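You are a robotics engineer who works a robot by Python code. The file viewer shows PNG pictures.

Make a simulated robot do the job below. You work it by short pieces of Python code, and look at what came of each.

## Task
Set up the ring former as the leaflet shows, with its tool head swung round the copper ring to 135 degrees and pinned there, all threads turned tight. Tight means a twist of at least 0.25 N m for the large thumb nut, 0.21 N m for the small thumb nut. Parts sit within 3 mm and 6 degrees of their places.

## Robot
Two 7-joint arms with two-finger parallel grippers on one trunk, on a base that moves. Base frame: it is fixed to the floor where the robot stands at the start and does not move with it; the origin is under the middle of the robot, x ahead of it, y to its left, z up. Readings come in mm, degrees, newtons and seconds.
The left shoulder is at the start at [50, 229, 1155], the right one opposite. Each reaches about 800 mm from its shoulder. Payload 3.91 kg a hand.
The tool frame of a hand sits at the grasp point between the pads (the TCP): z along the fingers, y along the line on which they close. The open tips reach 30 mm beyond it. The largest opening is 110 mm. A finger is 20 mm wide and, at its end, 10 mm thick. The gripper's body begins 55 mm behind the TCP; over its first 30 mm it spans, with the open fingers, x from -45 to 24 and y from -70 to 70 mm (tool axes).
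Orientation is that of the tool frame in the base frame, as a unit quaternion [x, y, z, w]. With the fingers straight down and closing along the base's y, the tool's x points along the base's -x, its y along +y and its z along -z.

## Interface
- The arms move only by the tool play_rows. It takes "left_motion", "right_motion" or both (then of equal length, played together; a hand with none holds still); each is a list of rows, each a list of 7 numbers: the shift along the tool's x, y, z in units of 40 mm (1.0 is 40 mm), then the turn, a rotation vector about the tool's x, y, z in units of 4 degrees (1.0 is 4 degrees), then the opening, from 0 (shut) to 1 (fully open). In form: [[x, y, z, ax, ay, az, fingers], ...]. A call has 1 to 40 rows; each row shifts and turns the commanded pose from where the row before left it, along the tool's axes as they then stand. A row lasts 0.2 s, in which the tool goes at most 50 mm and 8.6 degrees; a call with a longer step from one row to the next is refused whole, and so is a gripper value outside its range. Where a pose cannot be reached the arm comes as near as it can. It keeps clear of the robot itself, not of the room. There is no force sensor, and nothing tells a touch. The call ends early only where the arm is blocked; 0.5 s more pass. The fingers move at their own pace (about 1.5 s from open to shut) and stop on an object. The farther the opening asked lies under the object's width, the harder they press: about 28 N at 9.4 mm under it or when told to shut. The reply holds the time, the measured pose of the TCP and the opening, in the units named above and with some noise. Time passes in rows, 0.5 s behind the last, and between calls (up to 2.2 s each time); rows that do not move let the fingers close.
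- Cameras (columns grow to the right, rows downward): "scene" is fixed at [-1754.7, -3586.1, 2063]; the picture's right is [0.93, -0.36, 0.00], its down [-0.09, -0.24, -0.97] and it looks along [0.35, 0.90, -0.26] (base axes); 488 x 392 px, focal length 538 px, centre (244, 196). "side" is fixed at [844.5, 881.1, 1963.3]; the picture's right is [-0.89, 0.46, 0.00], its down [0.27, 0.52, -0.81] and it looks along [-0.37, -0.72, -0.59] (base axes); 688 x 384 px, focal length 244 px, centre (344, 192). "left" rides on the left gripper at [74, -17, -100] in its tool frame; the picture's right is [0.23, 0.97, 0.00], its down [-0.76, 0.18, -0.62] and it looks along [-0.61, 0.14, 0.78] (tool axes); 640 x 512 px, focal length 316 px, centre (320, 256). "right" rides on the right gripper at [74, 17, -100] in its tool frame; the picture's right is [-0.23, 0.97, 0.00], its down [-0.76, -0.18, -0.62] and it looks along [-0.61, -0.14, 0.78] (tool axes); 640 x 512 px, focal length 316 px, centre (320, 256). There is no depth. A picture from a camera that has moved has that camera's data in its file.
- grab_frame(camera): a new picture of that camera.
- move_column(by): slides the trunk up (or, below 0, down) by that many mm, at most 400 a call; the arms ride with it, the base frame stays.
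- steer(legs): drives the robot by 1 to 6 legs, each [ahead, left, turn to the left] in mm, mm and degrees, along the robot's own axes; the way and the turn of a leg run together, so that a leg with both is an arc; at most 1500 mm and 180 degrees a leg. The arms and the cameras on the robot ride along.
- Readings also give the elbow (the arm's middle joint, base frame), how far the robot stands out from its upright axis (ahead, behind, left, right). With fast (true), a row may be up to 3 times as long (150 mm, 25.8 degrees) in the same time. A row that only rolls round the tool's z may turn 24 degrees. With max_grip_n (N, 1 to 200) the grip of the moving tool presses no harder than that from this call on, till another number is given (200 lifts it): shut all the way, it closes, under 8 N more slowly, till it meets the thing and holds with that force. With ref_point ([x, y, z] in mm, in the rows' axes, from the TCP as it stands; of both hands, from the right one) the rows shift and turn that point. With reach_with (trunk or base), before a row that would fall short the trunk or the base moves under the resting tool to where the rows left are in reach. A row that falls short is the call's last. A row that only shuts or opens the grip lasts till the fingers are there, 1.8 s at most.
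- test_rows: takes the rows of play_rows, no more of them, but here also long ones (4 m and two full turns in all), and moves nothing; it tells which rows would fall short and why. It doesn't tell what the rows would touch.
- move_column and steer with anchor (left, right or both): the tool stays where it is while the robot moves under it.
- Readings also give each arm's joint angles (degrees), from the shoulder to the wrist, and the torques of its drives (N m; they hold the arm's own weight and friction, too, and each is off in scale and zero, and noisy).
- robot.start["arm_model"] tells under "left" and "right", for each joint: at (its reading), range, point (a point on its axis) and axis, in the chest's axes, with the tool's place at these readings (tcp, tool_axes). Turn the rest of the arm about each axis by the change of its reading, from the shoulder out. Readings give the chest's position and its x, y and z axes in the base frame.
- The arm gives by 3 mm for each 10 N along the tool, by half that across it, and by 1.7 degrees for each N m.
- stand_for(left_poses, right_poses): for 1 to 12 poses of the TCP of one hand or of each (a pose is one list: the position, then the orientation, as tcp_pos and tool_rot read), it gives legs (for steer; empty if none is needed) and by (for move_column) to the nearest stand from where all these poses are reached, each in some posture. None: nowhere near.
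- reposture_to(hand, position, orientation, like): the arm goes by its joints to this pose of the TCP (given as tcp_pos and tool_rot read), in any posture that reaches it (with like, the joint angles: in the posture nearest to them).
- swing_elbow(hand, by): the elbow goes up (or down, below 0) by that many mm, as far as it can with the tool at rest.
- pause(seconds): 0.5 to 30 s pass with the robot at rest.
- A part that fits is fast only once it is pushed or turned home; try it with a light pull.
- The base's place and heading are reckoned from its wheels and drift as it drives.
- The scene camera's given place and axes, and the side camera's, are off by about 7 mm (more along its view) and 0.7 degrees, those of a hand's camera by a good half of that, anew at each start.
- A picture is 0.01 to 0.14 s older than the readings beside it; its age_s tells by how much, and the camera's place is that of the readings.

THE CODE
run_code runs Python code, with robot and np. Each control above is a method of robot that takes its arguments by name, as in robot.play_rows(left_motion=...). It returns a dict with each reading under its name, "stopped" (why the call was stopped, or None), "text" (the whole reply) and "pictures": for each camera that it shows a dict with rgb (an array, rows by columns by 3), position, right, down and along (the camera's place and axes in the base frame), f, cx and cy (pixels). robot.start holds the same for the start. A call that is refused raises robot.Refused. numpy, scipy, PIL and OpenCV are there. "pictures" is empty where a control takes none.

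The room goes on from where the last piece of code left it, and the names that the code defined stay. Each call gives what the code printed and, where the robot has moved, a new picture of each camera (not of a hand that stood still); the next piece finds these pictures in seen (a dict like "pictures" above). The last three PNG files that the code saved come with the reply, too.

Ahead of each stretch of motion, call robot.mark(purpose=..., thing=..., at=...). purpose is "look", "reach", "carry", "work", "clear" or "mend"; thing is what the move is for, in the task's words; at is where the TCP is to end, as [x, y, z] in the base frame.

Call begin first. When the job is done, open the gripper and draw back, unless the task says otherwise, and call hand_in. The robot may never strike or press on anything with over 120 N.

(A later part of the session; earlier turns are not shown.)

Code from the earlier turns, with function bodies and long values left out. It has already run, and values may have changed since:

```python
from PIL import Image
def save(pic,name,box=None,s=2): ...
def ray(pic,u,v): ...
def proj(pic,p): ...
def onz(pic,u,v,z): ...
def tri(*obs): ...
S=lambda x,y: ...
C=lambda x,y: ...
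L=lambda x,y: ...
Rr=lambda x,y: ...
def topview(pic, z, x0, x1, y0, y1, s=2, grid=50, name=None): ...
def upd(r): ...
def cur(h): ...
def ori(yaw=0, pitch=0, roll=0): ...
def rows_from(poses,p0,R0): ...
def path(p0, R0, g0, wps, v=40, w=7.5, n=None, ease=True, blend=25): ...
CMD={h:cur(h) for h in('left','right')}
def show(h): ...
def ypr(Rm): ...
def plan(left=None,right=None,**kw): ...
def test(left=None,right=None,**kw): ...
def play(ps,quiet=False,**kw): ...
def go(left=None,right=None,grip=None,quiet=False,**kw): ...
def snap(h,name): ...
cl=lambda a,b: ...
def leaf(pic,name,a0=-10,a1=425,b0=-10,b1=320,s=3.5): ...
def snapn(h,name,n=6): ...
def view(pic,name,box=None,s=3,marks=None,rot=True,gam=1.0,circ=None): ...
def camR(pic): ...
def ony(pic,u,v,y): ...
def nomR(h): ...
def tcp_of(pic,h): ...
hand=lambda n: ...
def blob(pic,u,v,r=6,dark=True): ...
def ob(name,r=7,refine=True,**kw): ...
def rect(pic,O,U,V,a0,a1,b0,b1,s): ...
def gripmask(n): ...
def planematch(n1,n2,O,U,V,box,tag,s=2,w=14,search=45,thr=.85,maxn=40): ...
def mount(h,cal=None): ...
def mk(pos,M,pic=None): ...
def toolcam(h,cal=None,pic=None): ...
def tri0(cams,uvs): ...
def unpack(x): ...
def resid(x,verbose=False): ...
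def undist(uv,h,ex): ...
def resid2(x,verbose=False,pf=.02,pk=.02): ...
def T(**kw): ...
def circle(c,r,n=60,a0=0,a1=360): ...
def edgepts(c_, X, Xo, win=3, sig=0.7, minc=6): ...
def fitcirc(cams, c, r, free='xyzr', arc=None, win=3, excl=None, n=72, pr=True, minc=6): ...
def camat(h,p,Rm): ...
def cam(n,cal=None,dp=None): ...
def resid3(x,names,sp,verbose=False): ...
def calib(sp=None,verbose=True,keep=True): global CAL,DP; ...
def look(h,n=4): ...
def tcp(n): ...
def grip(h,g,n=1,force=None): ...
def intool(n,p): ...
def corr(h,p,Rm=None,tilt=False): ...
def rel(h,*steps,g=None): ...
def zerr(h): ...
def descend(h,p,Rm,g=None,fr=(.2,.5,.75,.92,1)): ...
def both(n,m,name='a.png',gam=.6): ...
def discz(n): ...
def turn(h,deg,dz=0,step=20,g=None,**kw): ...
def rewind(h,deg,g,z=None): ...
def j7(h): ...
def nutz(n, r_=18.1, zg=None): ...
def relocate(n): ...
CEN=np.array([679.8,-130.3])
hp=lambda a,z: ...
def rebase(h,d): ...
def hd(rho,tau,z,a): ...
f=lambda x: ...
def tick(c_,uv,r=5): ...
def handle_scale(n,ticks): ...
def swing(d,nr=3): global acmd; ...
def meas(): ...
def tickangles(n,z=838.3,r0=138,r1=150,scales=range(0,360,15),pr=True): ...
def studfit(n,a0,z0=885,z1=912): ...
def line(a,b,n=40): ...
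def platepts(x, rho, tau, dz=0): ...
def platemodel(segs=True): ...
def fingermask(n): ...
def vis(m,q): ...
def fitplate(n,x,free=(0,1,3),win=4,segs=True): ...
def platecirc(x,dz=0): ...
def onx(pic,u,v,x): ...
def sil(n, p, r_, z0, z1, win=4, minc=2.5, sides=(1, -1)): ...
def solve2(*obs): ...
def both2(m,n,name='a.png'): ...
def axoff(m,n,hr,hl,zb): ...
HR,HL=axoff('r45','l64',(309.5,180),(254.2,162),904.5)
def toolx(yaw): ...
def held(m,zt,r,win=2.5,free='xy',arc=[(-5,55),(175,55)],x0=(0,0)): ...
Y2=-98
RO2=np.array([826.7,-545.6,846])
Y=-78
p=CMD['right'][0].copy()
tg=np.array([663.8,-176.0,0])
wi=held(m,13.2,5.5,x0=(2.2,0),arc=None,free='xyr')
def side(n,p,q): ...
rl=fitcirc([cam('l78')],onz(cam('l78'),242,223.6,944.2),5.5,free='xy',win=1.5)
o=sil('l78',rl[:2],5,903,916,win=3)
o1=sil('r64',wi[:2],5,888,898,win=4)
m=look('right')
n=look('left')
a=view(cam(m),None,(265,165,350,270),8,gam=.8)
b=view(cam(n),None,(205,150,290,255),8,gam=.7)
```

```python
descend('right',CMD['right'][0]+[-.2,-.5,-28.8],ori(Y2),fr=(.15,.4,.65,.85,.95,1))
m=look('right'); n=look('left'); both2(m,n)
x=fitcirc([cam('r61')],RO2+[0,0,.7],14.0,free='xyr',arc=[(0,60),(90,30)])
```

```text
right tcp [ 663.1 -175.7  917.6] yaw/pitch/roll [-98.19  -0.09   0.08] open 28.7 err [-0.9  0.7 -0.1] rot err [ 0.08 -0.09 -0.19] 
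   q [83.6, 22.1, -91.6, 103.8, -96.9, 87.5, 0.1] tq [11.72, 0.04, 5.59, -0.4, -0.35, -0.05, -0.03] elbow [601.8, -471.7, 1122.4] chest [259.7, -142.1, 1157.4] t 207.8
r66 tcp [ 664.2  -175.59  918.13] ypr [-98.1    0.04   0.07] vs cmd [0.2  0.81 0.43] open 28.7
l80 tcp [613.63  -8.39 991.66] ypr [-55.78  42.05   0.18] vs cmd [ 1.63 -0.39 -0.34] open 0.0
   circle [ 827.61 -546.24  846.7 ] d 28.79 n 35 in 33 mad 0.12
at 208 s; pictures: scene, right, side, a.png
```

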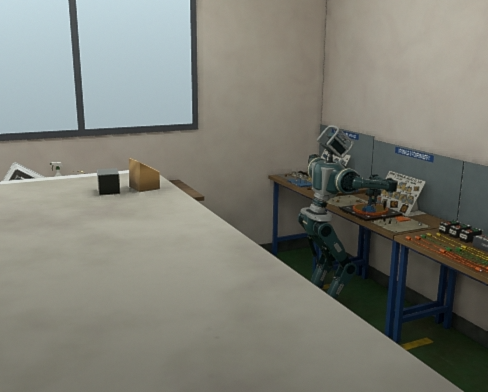

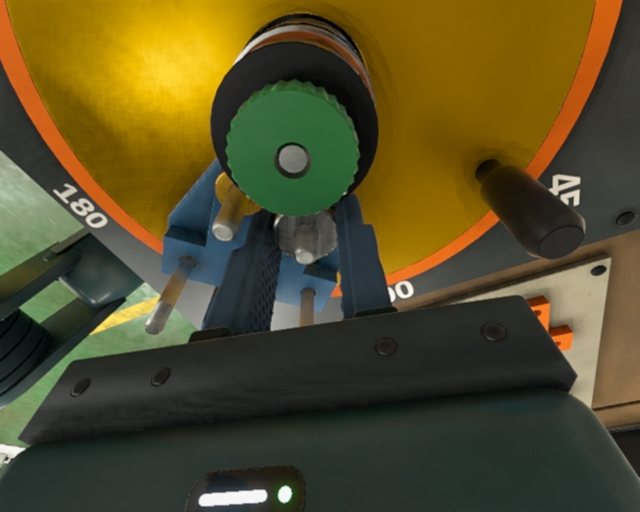

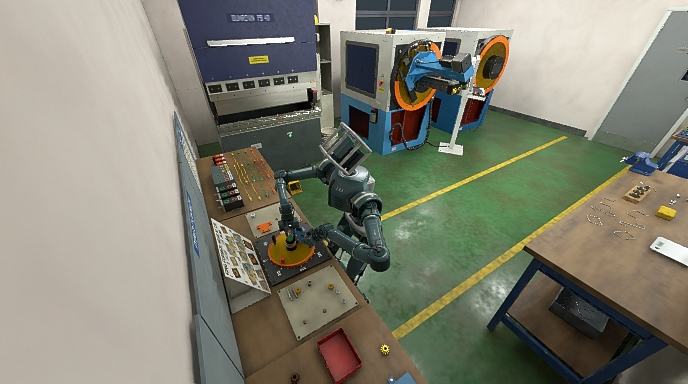

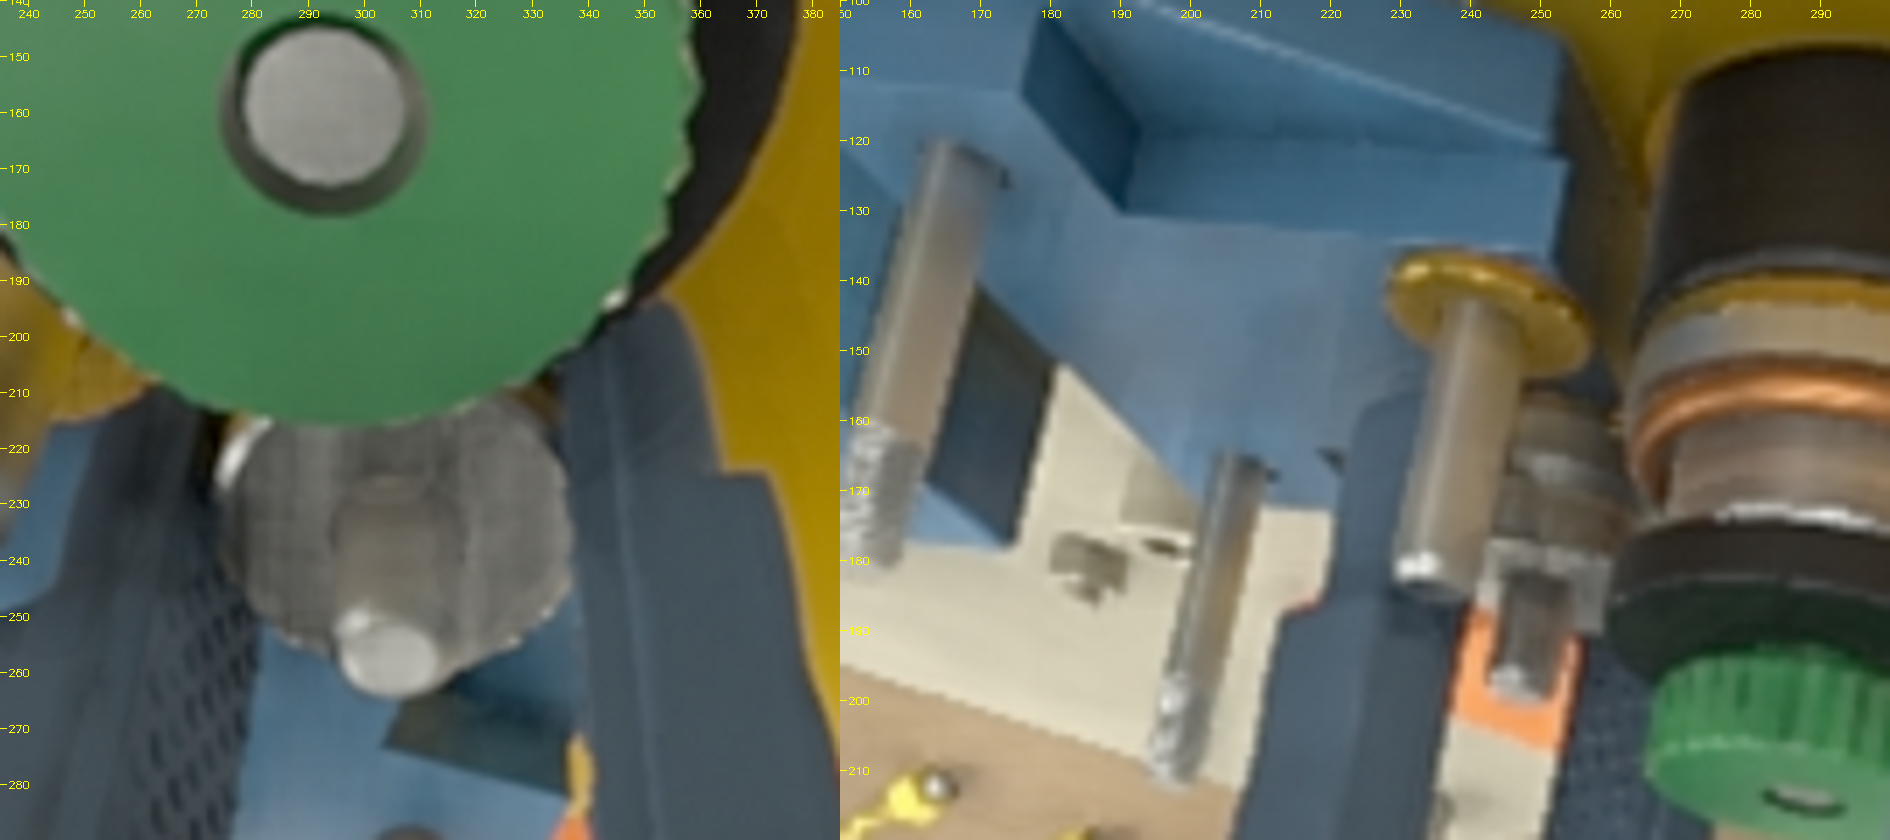

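```python
robot.mark(purpose='clear',thing='grooved roller',at=[664,-176.4,975])
p=CMD['right'][0].copy()
play({'right':[(p+[0,0,.5],ori(Y2),.32)]},quiet=True)
RO2=np.array([827.2,-546.1,846.7])
Y=-40; tg=RO2+4.3*toolx(Y)+[-.2,-.6,0]
robot.mark(purpose='reach',thing='second grooved roller',at=[tg[0],tg[1],860.5])
go(right=[(p+[0,0,14],ori(Y2),.32),(p+[0,0,48],ori(Y2),.32),((672,-198,985),ori(-95),.35),((775,-435,968),ori(-57),.39),((tg[0]-4,tg[1]+9,918),ori(Y-1),.39),((tg[0],tg[1],896),ori(Y),.39),((tg[0],tg[1],887),ori(Y),.39)])
m=look('right'); n=look('left'); 
x=fitcirc([cam(m)],RO2,14.1,free='xyr',arc=[(0,100)]); print(intool(m,x[:3]))
both2(m,n)
```

```text
right tcp [ 823.2 -543.4  887.2] yaw/pitch/roll [-39.88  -0.03  -0.25] open 43.2 err [-0.51  0.54  0.2 ] rot err [-0.18  0.19  0.12] 
   q [81.9, 48.0, -90.4, 60.3, -91.6, 81.9, -127.6] tq [14.62, 0.45, 5.51, -0.39, 0.13, 0.14, -0.06] elbow [529.2, -587.0, 1117.7] chest [259.7, -141.5, 1151.9] t 212.1
r67 tcp [ 823.83 -543.26  886.93] ypr [-39.83  -0.09  -0.18] vs cmd [ 0.13  0.68 -0.07] open 43.2
l81 tcp [613.8   -8.43 991.48] ypr [-55.76  42.04   0.16] vs cmd [ 1.8  -0.43 -0.52] open 0.0
   circle [ 828.43 -546.36  846.7 ] d 28.49 n 40 in 35 mad 0.19
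[-5.58  0.69 40.22]
at 212 s; pictures: scene, right, side, a.png
```

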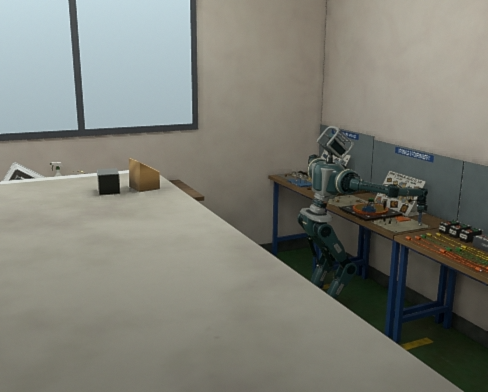

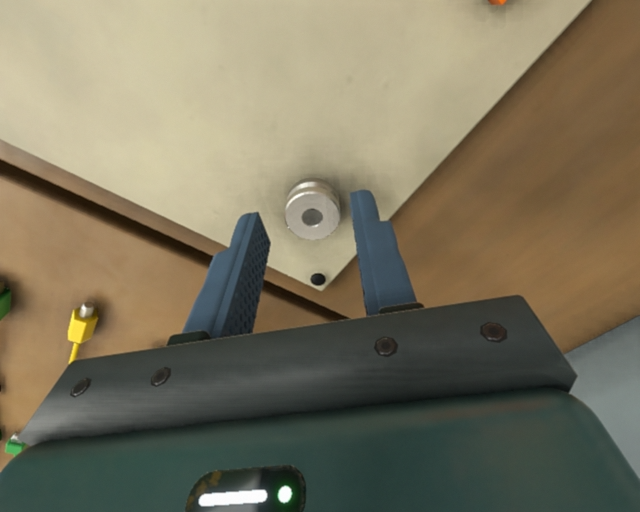

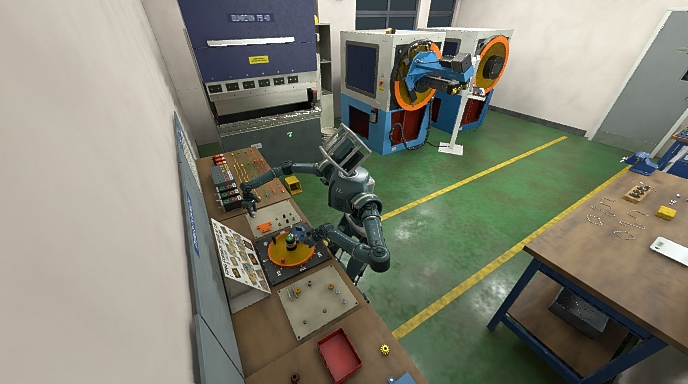

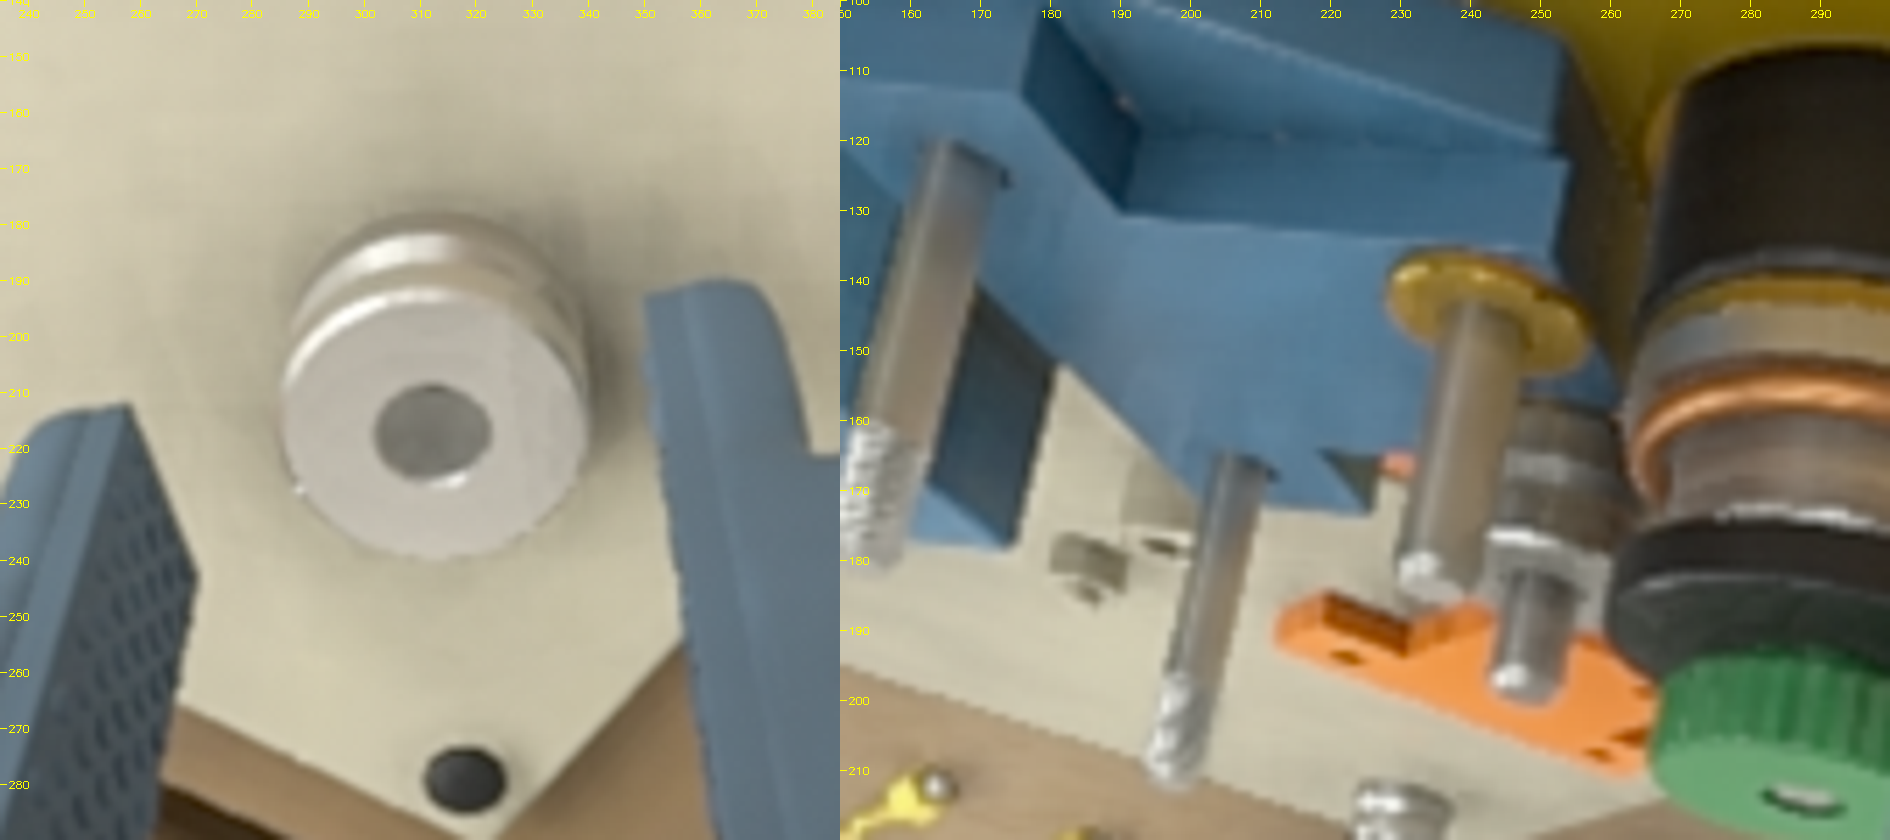

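```python
descend('right',CMD['right'][0]+ori(Y).apply([-1.0,.4,26.5]),ori(Y),fr=(.3,.65,.9,1))
m=look('right')
x=fitcirc([cam(m)],x[:3],14.1,free='xyr',arc=[(0,100)]); q=intool(m,x[:3]); print(q,zerr('right'))
if abs(q[1])<1.6 and abs(q[0]+4.3)<1.5 and zerr('right')<1.5:
    grip('right',0); m=look('right')
view(cam(m),'a.png',(255,170,365,280),8,gam=.9)
```

```text
right tcp [ 823.8 -544.5  859. ] yaw/pitch/roll [-39.88  -0.22  -0.08] open 43.2 err [-0.93 -0.23 -1.5 ] rot err [0.08 0.22 0.12] 
   q [79.1, 46.7, -90.6, 57.9, -91.9, 78.9, -128.6] tq [14.03, 1.02, 5.19, -0.36, 0.01, -0.02, -0.08] elbow [532.9, -583.9, 1107.9] chest [259.7, -141.4, 1151.9] t 213.2
r68 tcp [ 824.1  -543.71  859.5 ] ypr [-39.88  -0.06  -0.11] vs cmd [-0.63  0.56 -1.  ] open 43.2
   circle [ 827.25 -546.15  846.7 ] d 28.51 n 40 in 36 mad 0.28
[-3.99  0.18 12.8 ] -1.5
right tcp [ 823.8 -544.5  859. ] yaw/pitch/roll [-39.88  -0.22  -0.08] open 28.8 err [-0.93 -0.23 -1.5 ] rot err [0.08 0.22 0.12] 
   q [79.1, 46.6, -90.6, 57.9, -91.9, 78.9, -128.6] tq [14.24, 1.14, 5.27, -0.12, 0.09, 0.06, -0.06] elbow [532.9, -583.9, 1107.9] chest [259.7, -141.5, 1151.9] t 213.7
r69 tcp [ 824.11 -543.7   859.5 ] ypr [-39.87  -0.06  -0.1 ] vs cmd [-0.62  0.57 -1.  ] open 28.8
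at 214 s; pictures: scene, right, side, a.png
```

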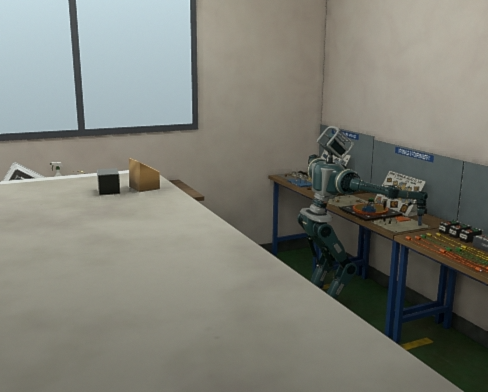

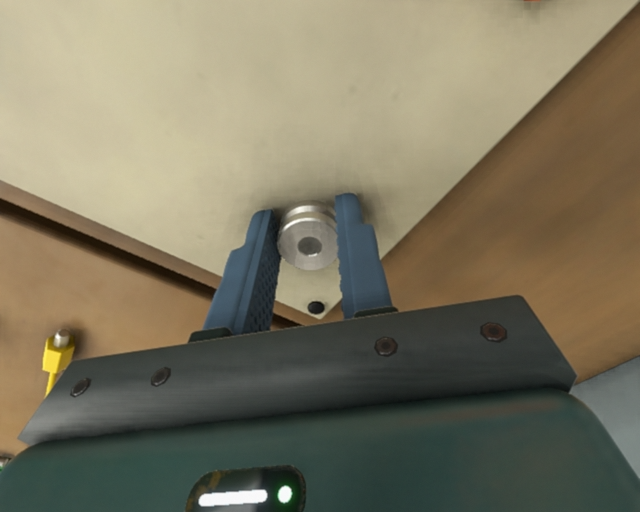

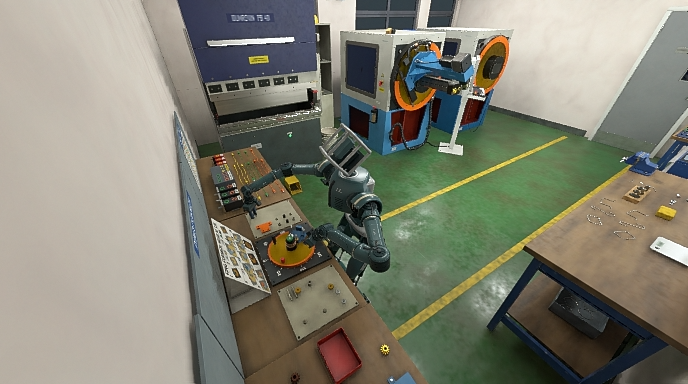

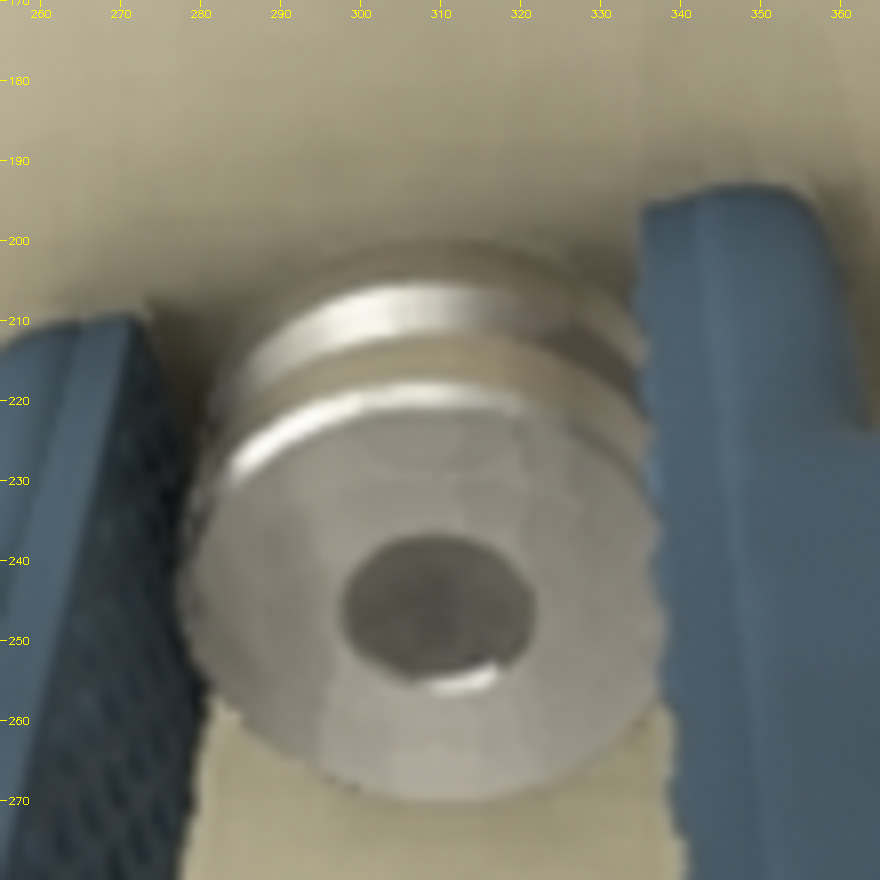

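```python
robot.mark(purpose='carry',thing='second grooved roller',at=[636,-152.5,918.3])
Y2=-2; p=CMD['right'][0].copy(); tg=np.array([635.6,-153.2,0])
go(right=[(p+[0,0,8],ori(Y),0),(p+[-2,4,34],ori(Y),0),((760,-420,962),ori(-28),0),((660,-208,990),ori(-6),0),((tg[0]+2,tg[1]-5,978),ori(Y2),0),((tg[0],tg[1],965),ori(Y2),0),((tg[0],tg[1],956.3),ori(Y2),0)])
m=look('right'); n=look('left')
wi=held(m,12.8,5.5,x0=(-4,0),arc=None,free='xyr'); print(sil(m,wi[:2],5,889,905,win=4))
wa=fitcirc([cam(m)],[639.6,-152,885.0],12,free='xy',arc=[(180,100)],win=3)
a=view(cam(m),None,(265,160,355,275),8,gam=.8,circ=[circle(wi[:3],14.1,36),circle(wa[:3],12,36),circle(np.r_[wi[:2],900],5,24)]);b=view(cam(n),None,(195,130,285,245),8,gam=.7);Image.fromarray(np.hstack([a,b])).save('a.png')
```

```text
right tcp [ 634.5 -152.   956.1] yaw/pitch/roll [-2.41  0.23  0.  ] open 28.8 err [-1.1  1.2 -0.2] rot err [-0.   -0.23 -0.41] 
   q [88.2, 18.6, -89.7, 107.5, -91.9, 90.3, -88.7] tq [12.69, 0.19, 6.64, 0.32, 0.04, -0.05, -0.04] elbow [608.9, -451.1, 1147.3] chest [259.2, -142.3, 1154.9] t 216.9
r70 tcp [ 634.85 -151.56  956.64] ypr [-2.33  0.25 -0.06] vs cmd [-0.75  1.64  0.34] open 28.8
l82 tcp [613.82  -8.59 991.47] ypr [-55.77  42.02   0.16] vs cmd [ 1.82 -0.59 -0.53] open 0.0
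   circle [ 639.14 -151.5   943.86] d 10.91 n 68 in 58 mad 0.11
   in tool [-4.22  0.25 12.8 ]
(np.float64(-0.8303219940189862), array([0.32, 0.95]), array([-0.55, -1.11]))
   circle [ 639.17 -151.95  885.  ] d 24.00 n 40 in 38 mad 0.12
at 217 s; pictures: scene, right, side, a.png
```

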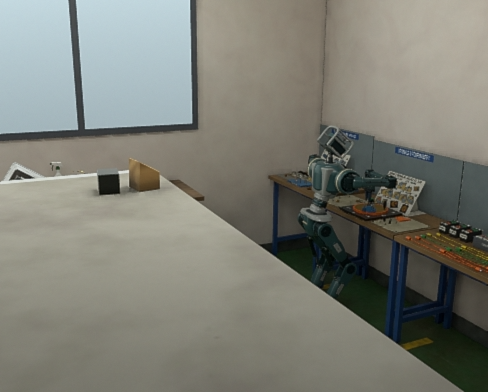

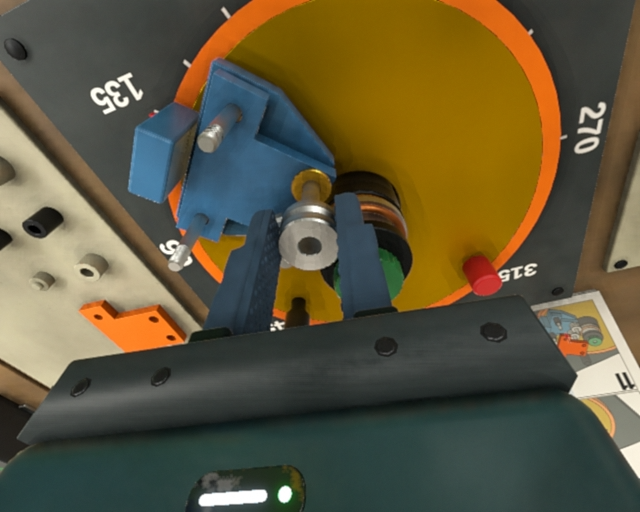

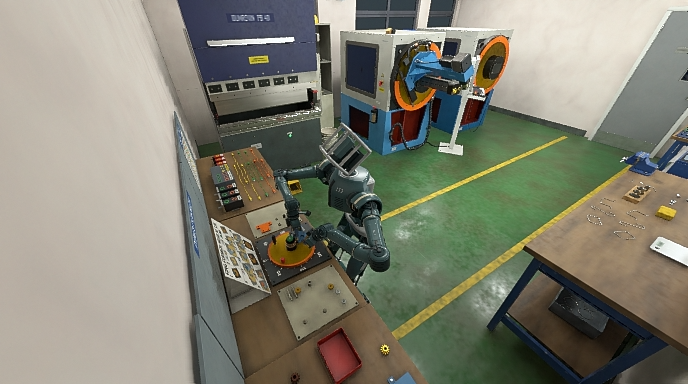

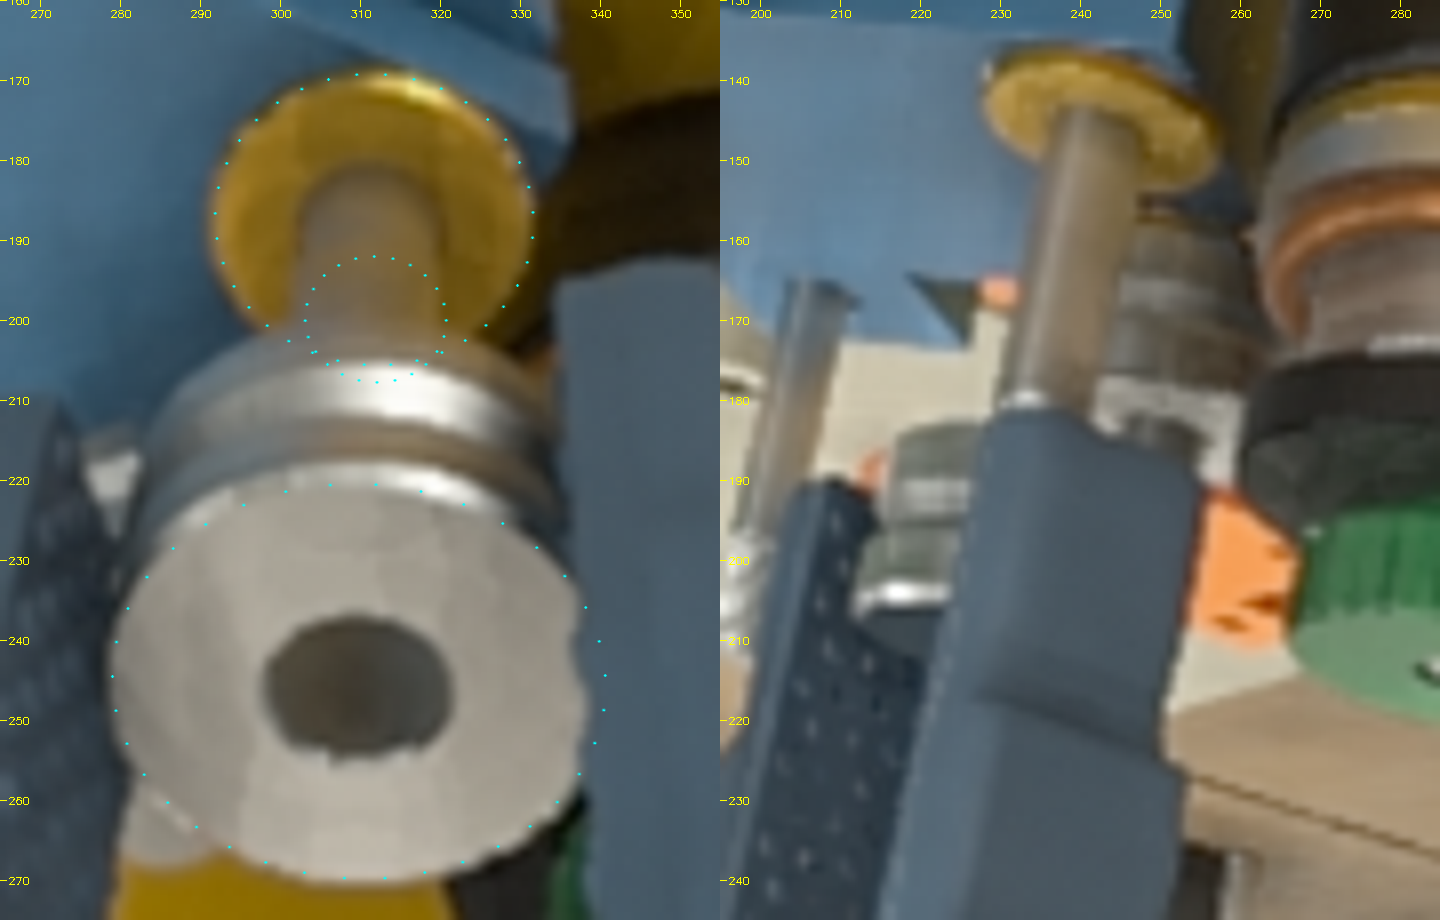

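```python
print(sil('l82',(639.3,-152),15,926,941,win=4,sides=(-1,)), sil('l82',(639.3,-152),5,903,914,win=3))
play({'right':rel('right',(0,-.6,-2.5),(0,0,-2.5),(0,0,-2.5),(0,0,-2.5))})
m=look('right'); n=look('left')
a=view(cam(m),None,(265,160,355,275),8,gam=.8);b=view(cam(n),None,(195,130,285,245),8,gam=.7);Image.fromarray(np.hstack([a,b])).save('a.png')
```

```text
(np.float64(1.580454981639597), array([0.91, 0.42]), array([1.58])) (np.float64(0.28672913291460145), array([0.91, 0.42]), array([0.24, 0.34]))
right tcp [ 635.7 -151.9  945.4] yaw/pitch/roll [-2.41  0.23  0.  ] open 28.8 err [ 0.1  1.9 -0.9] rot err [-0.   -0.23 -0.41] 
   q [87.3, 18.8, -90.5, 107.6, -93.1, 89.5, -88.8] tq [12.61, -0.28, 6.44, 0.42, -0.01, 0.0, 0.01] elbow [609.9, -450.0, 1142.7] chest [259.1, -142.3, 1154.9] t 218.1
r71 tcp [ 636.26 -152.14  945.76] ypr [-2.39  0.22 -0.06] vs cmd [ 0.66  1.66 -0.54] open 28.8
l83 tcp [613.8   -8.39 991.49] ypr [-55.76  42.04   0.17] vs cmd [ 1.8  -0.39 -0.51] open 0.0
at 218 s; pictures: scene, right, side, a.png
```

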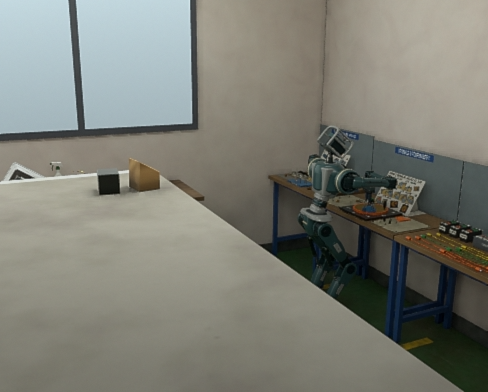

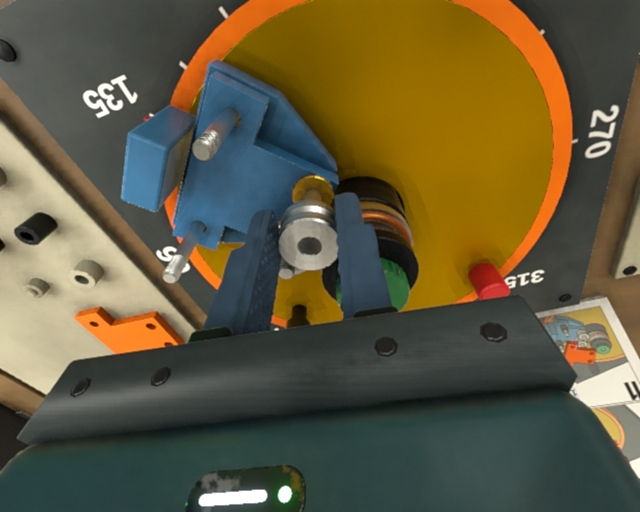

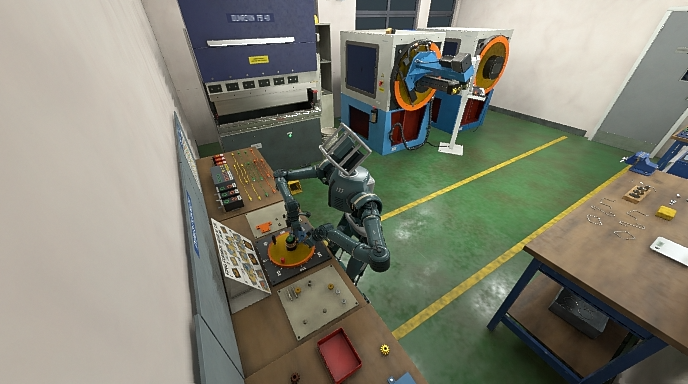

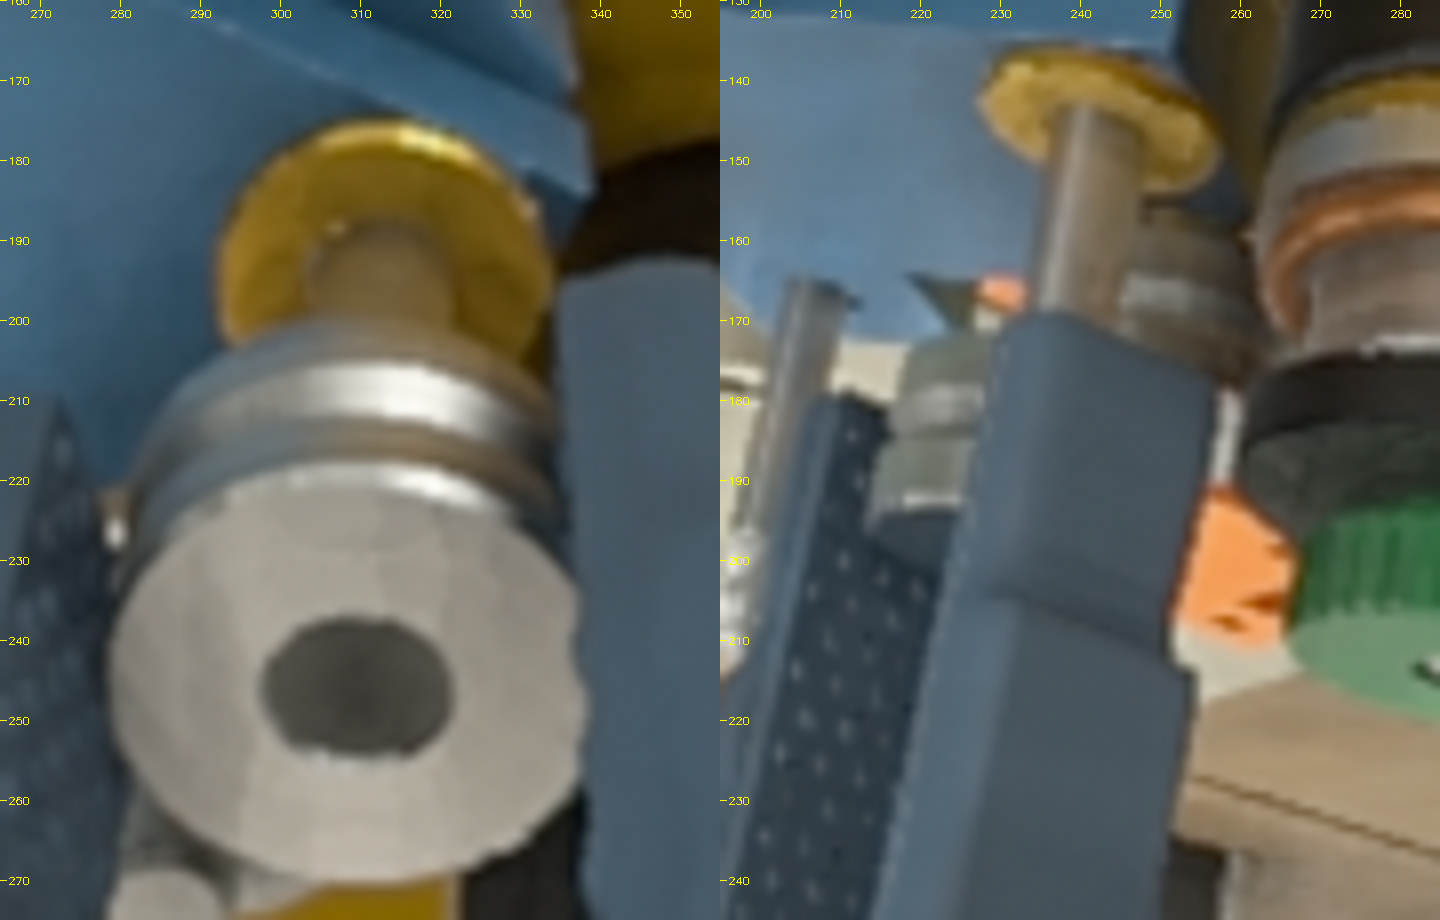

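```python
descend('right',CMD['right'][0]+[0,.1,-29],ori(Y2),fr=(.15,.4,.65,.85,.95,1))
m=look('right'); n=look('left'); both2(m,n)
print(T(r42=(318.7,81.5),r48=(461,85),r55=(476.5,122.5),r36=(325,249.5)))
print(T(r42=(191.5,75.5),r48=(306,106.5),r55=(399.5,234.5)))
```

```text
right tcp [ 635.6 -152.5  918.5] yaw/pitch/roll [-2.41  0.   -0.11] open 28.8 err [0.  1.2 1.2] rot err [-0.11  0.   -0.41] 
   q [84.6, 18.6, -92.9, 106.9, -96.2, 87.1, -89.1] tq [11.74, 0.23, 5.33, -0.93, -0.62, 0.14, -0.06] elbow [606.6, -451.0, 1126.2] chest [258.8, -142.2, 1154.9] t 219.5
r72 tcp [ 635.78 -152.28  918.41] ypr [-2.4   0.07  0.02] vs cmd [0.18 1.42 1.11] open 28.8
l84 tcp [613.54  -8.39 991.66] ypr [-55.78  42.05   0.19] vs cmd [ 1.54 -0.39 -0.34] open 0.0
(array([ 632.83, -380.64,  850.09]), [[0.3, 1.4], [0.4, -1.1], [-1.0, 1.7], [1.2, -0.5]])
(array([ 637.96, -440.39,  849.28]), [[1.5, 1.6], [0.1, -0.5], [-1.0, 0.8]])
at 220 s; pictures: scene, right, side, a.png
```

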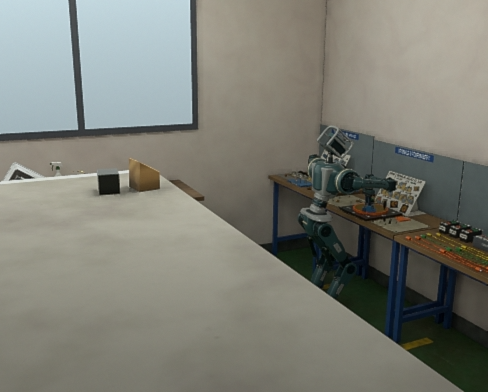

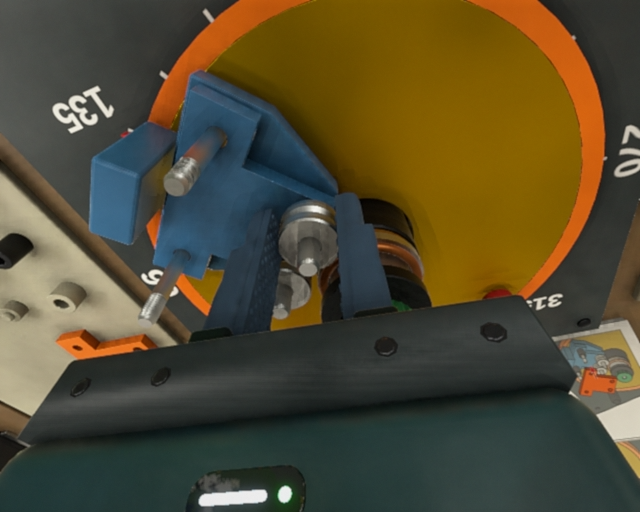

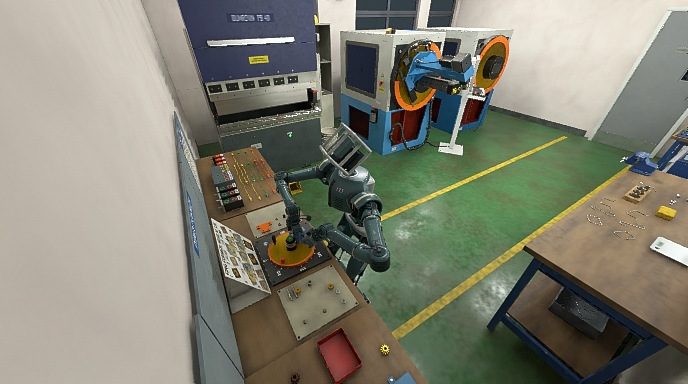

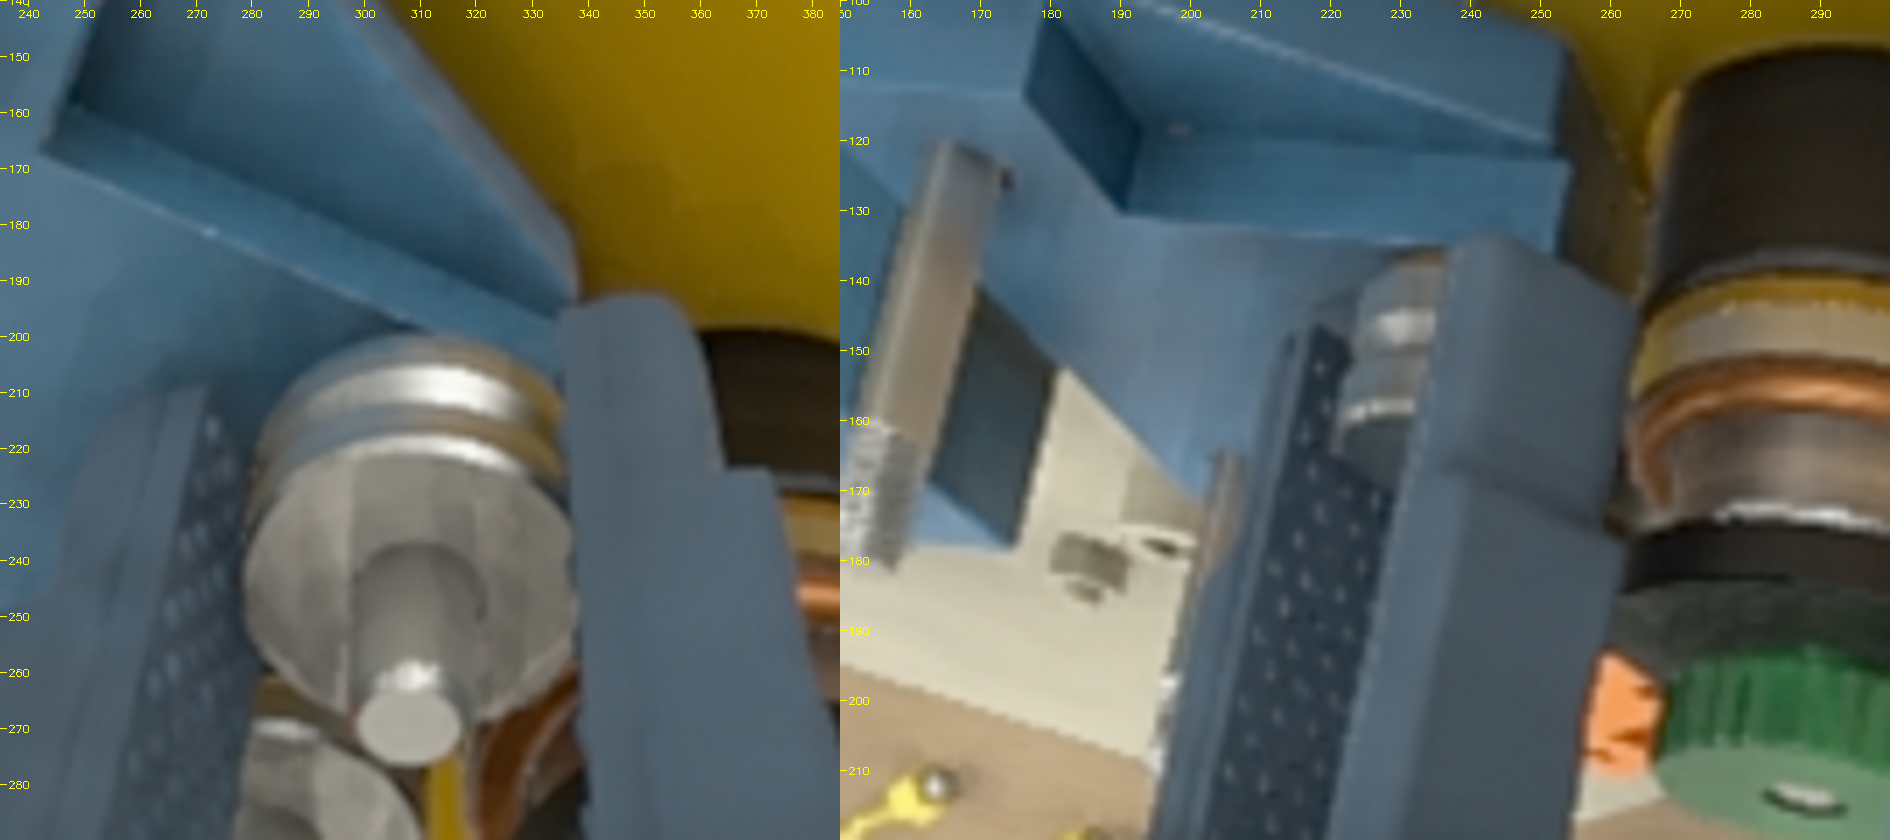

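```python
robot.mark(purpose='clear',thing='second grooved roller',at=[635.6,-153.7,975])
p=CMD['right'][0].copy()
play({'right':[(p+[0,0,.8],ori(Y2),.315)]},quiet=True)
S1=np.array([632.8,-380.7,850]); S2=np.array([638,-440.6,850])
Y=-8; tg=S1+[-.2,-1,0]
robot.mark(purpose='reach',thing='black spacer',at=[tg[0],tg[1],862])
go(right=[(p+[0,0,14],ori(Y2),.315),(p+[0,0,48],ori(Y2),.315),((635,-178,988),ori(Y2),.3),((633,-300,972),ori(-6),.28),((tg[0],tg[1]+9,920),ori(Y),.28),((tg[0],tg[1],899),ori(Y),.28),((tg[0],tg[1],890),ori(Y),.28)])
m=look('right'); n=look('left'); 
x=fitcirc([cam(m)],S1,8.8,free='xyr',arc=[(0,100)]); print(intool(m,x[:3]))
both2(m,n)
```

```text
right tcp [ 633.8 -380.6  889.5] yaw/pitch/roll [-7.8  -0.12  0.11] open 32.1 err [ 1.2  1.1 -0.5] rot err [0.12 0.11 0.2 ] 
   q [79.6, 61.1, -92.9, 121.5, -100.4, 82.3, -110.9] tq [9.12, 0.52, 5.55, 0.49, -0.05, -0.01, -0.09] elbow [475.4, -629.7, 1124.3] chest [259.1, -142.2, 1155.0] t 222.5
r73 tcp [ 634.29 -380.24  890.11] ypr [-7.83 -0.17  0.22] vs cmd [1.69 1.46 0.11] open 32.1
l85 tcp [613.8   -8.39 991.49] ypr [-55.76  42.04   0.17] vs cmd [ 1.8  -0.39 -0.51] open 0.0
   circle [ 633.21 -379.96  850.  ] d 17.42 n 40 in 40 mad 0.06
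[ 1.   -0.02 40.11]
at 223 s; pictures: scene, right, side, a.png
```

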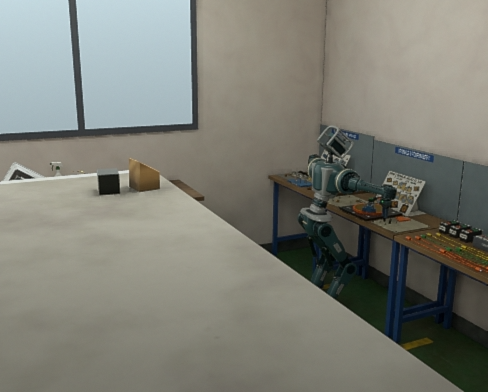

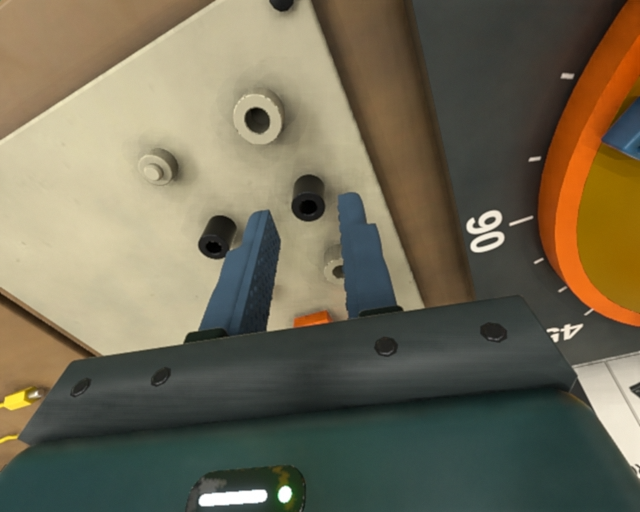

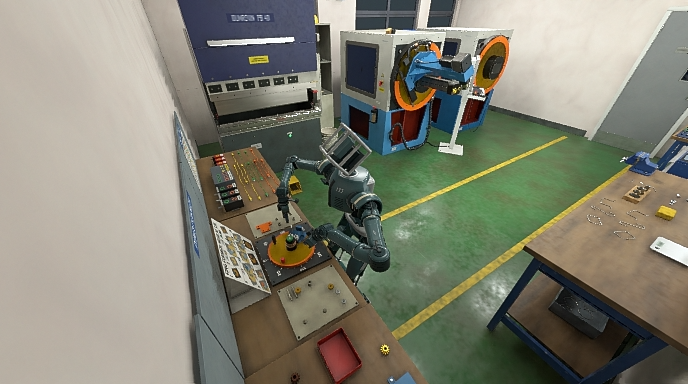

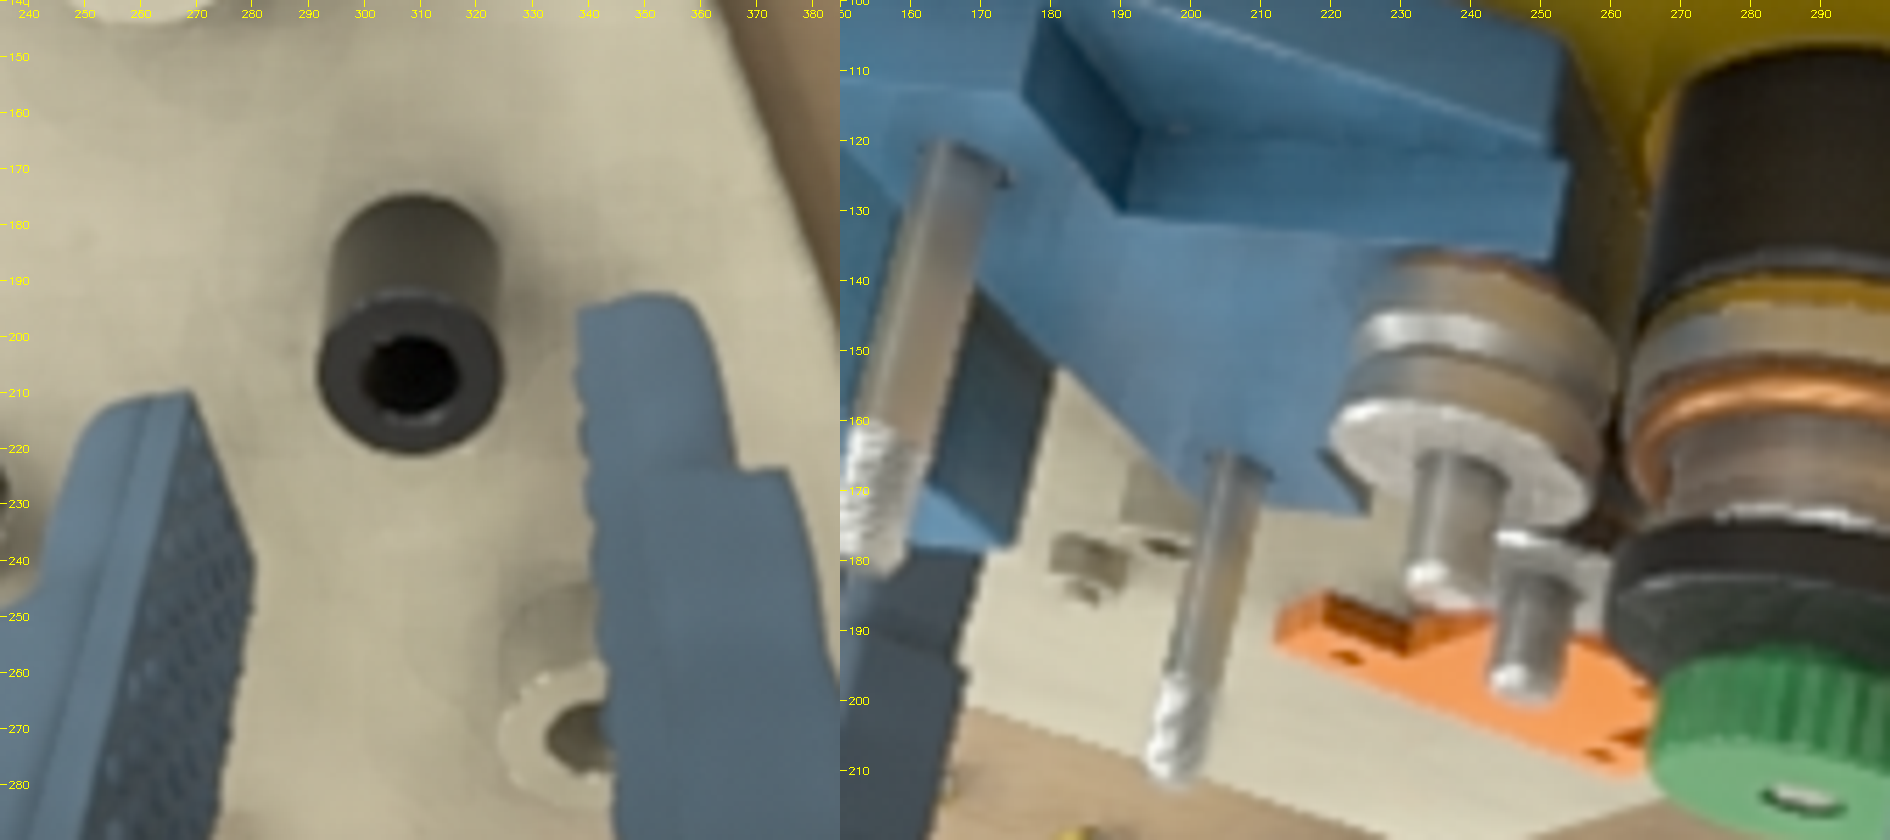

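```python
descend('right',CMD['right'][0]+ori(Y).apply([.7,0,27.5]),ori(Y),fr=(.3,.65,.9,1))
m=look('right')
x=fitcirc([cam(m)],x[:3],8.7,free='xyr',arc=[(0,100)]); q=intool(m,x[:3]); print(q,zerr('right'))
if abs(q[1])<1.6 and abs(q[0])<2 and zerr('right')<1.5:
    grip('right',0); m=look('right')
view(cam(m),'a.png',(255,170,365,280),8,gam=.6)
```

```text
right tcp [ 632.8 -380.5  861.6] yaw/pitch/roll [-7.8  -0.12  0.11] open 32.1 err [ 0.89  1.1  -0.9 ] rot err [0.12 0.11 0.2 ] 
   q [76.3, 60.2, -94.6, 120.1, -104.2, 79.1, -110.7] tq [9.57, 0.68, 5.68, 0.74, 0.0, 0.03, 0.0] elbow [474.7, -630.6, 1114.0] chest [259.1, -142.2, 1155.0] t 223.6
r74 tcp [ 632.32 -380.43  861.6 ] ypr [-7.71 -0.1   0.25] vs cmd [ 0.41  1.18 -0.9 ] open 32.1
   circle [ 632.48 -380.66  850.  ] d 17.46 n 40 in 40 mad 0.06
[-0.21 -0.26 11.6 ] -0.8999999999999773
right tcp [ 632.9 -380.4  861.7] yaw/pitch/roll [-8.26 -0.13  0.22] open 17.0 err [ 0.99  1.2  -0.8 ] rot err [ 0.24  0.1  -0.26] 
   q [76.2, 60.2, -94.6, 120.1, -104.2, 79.1, -110.2] tq [9.57, 1.66, 5.59, 1.23, 0.05, 0.06, -0.03] elbow [474.7, -630.6, 1114.0] chest [259.1, -142.3, 1155.0] t 224.4
r75 tcp [ 633.21 -380.09  861.95] ypr [-8.31 -0.01  0.22] vs cmd [ 1.3   1.51 -0.55] open 17.0
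at 224 s; pictures: scene, right, side, a.png
```

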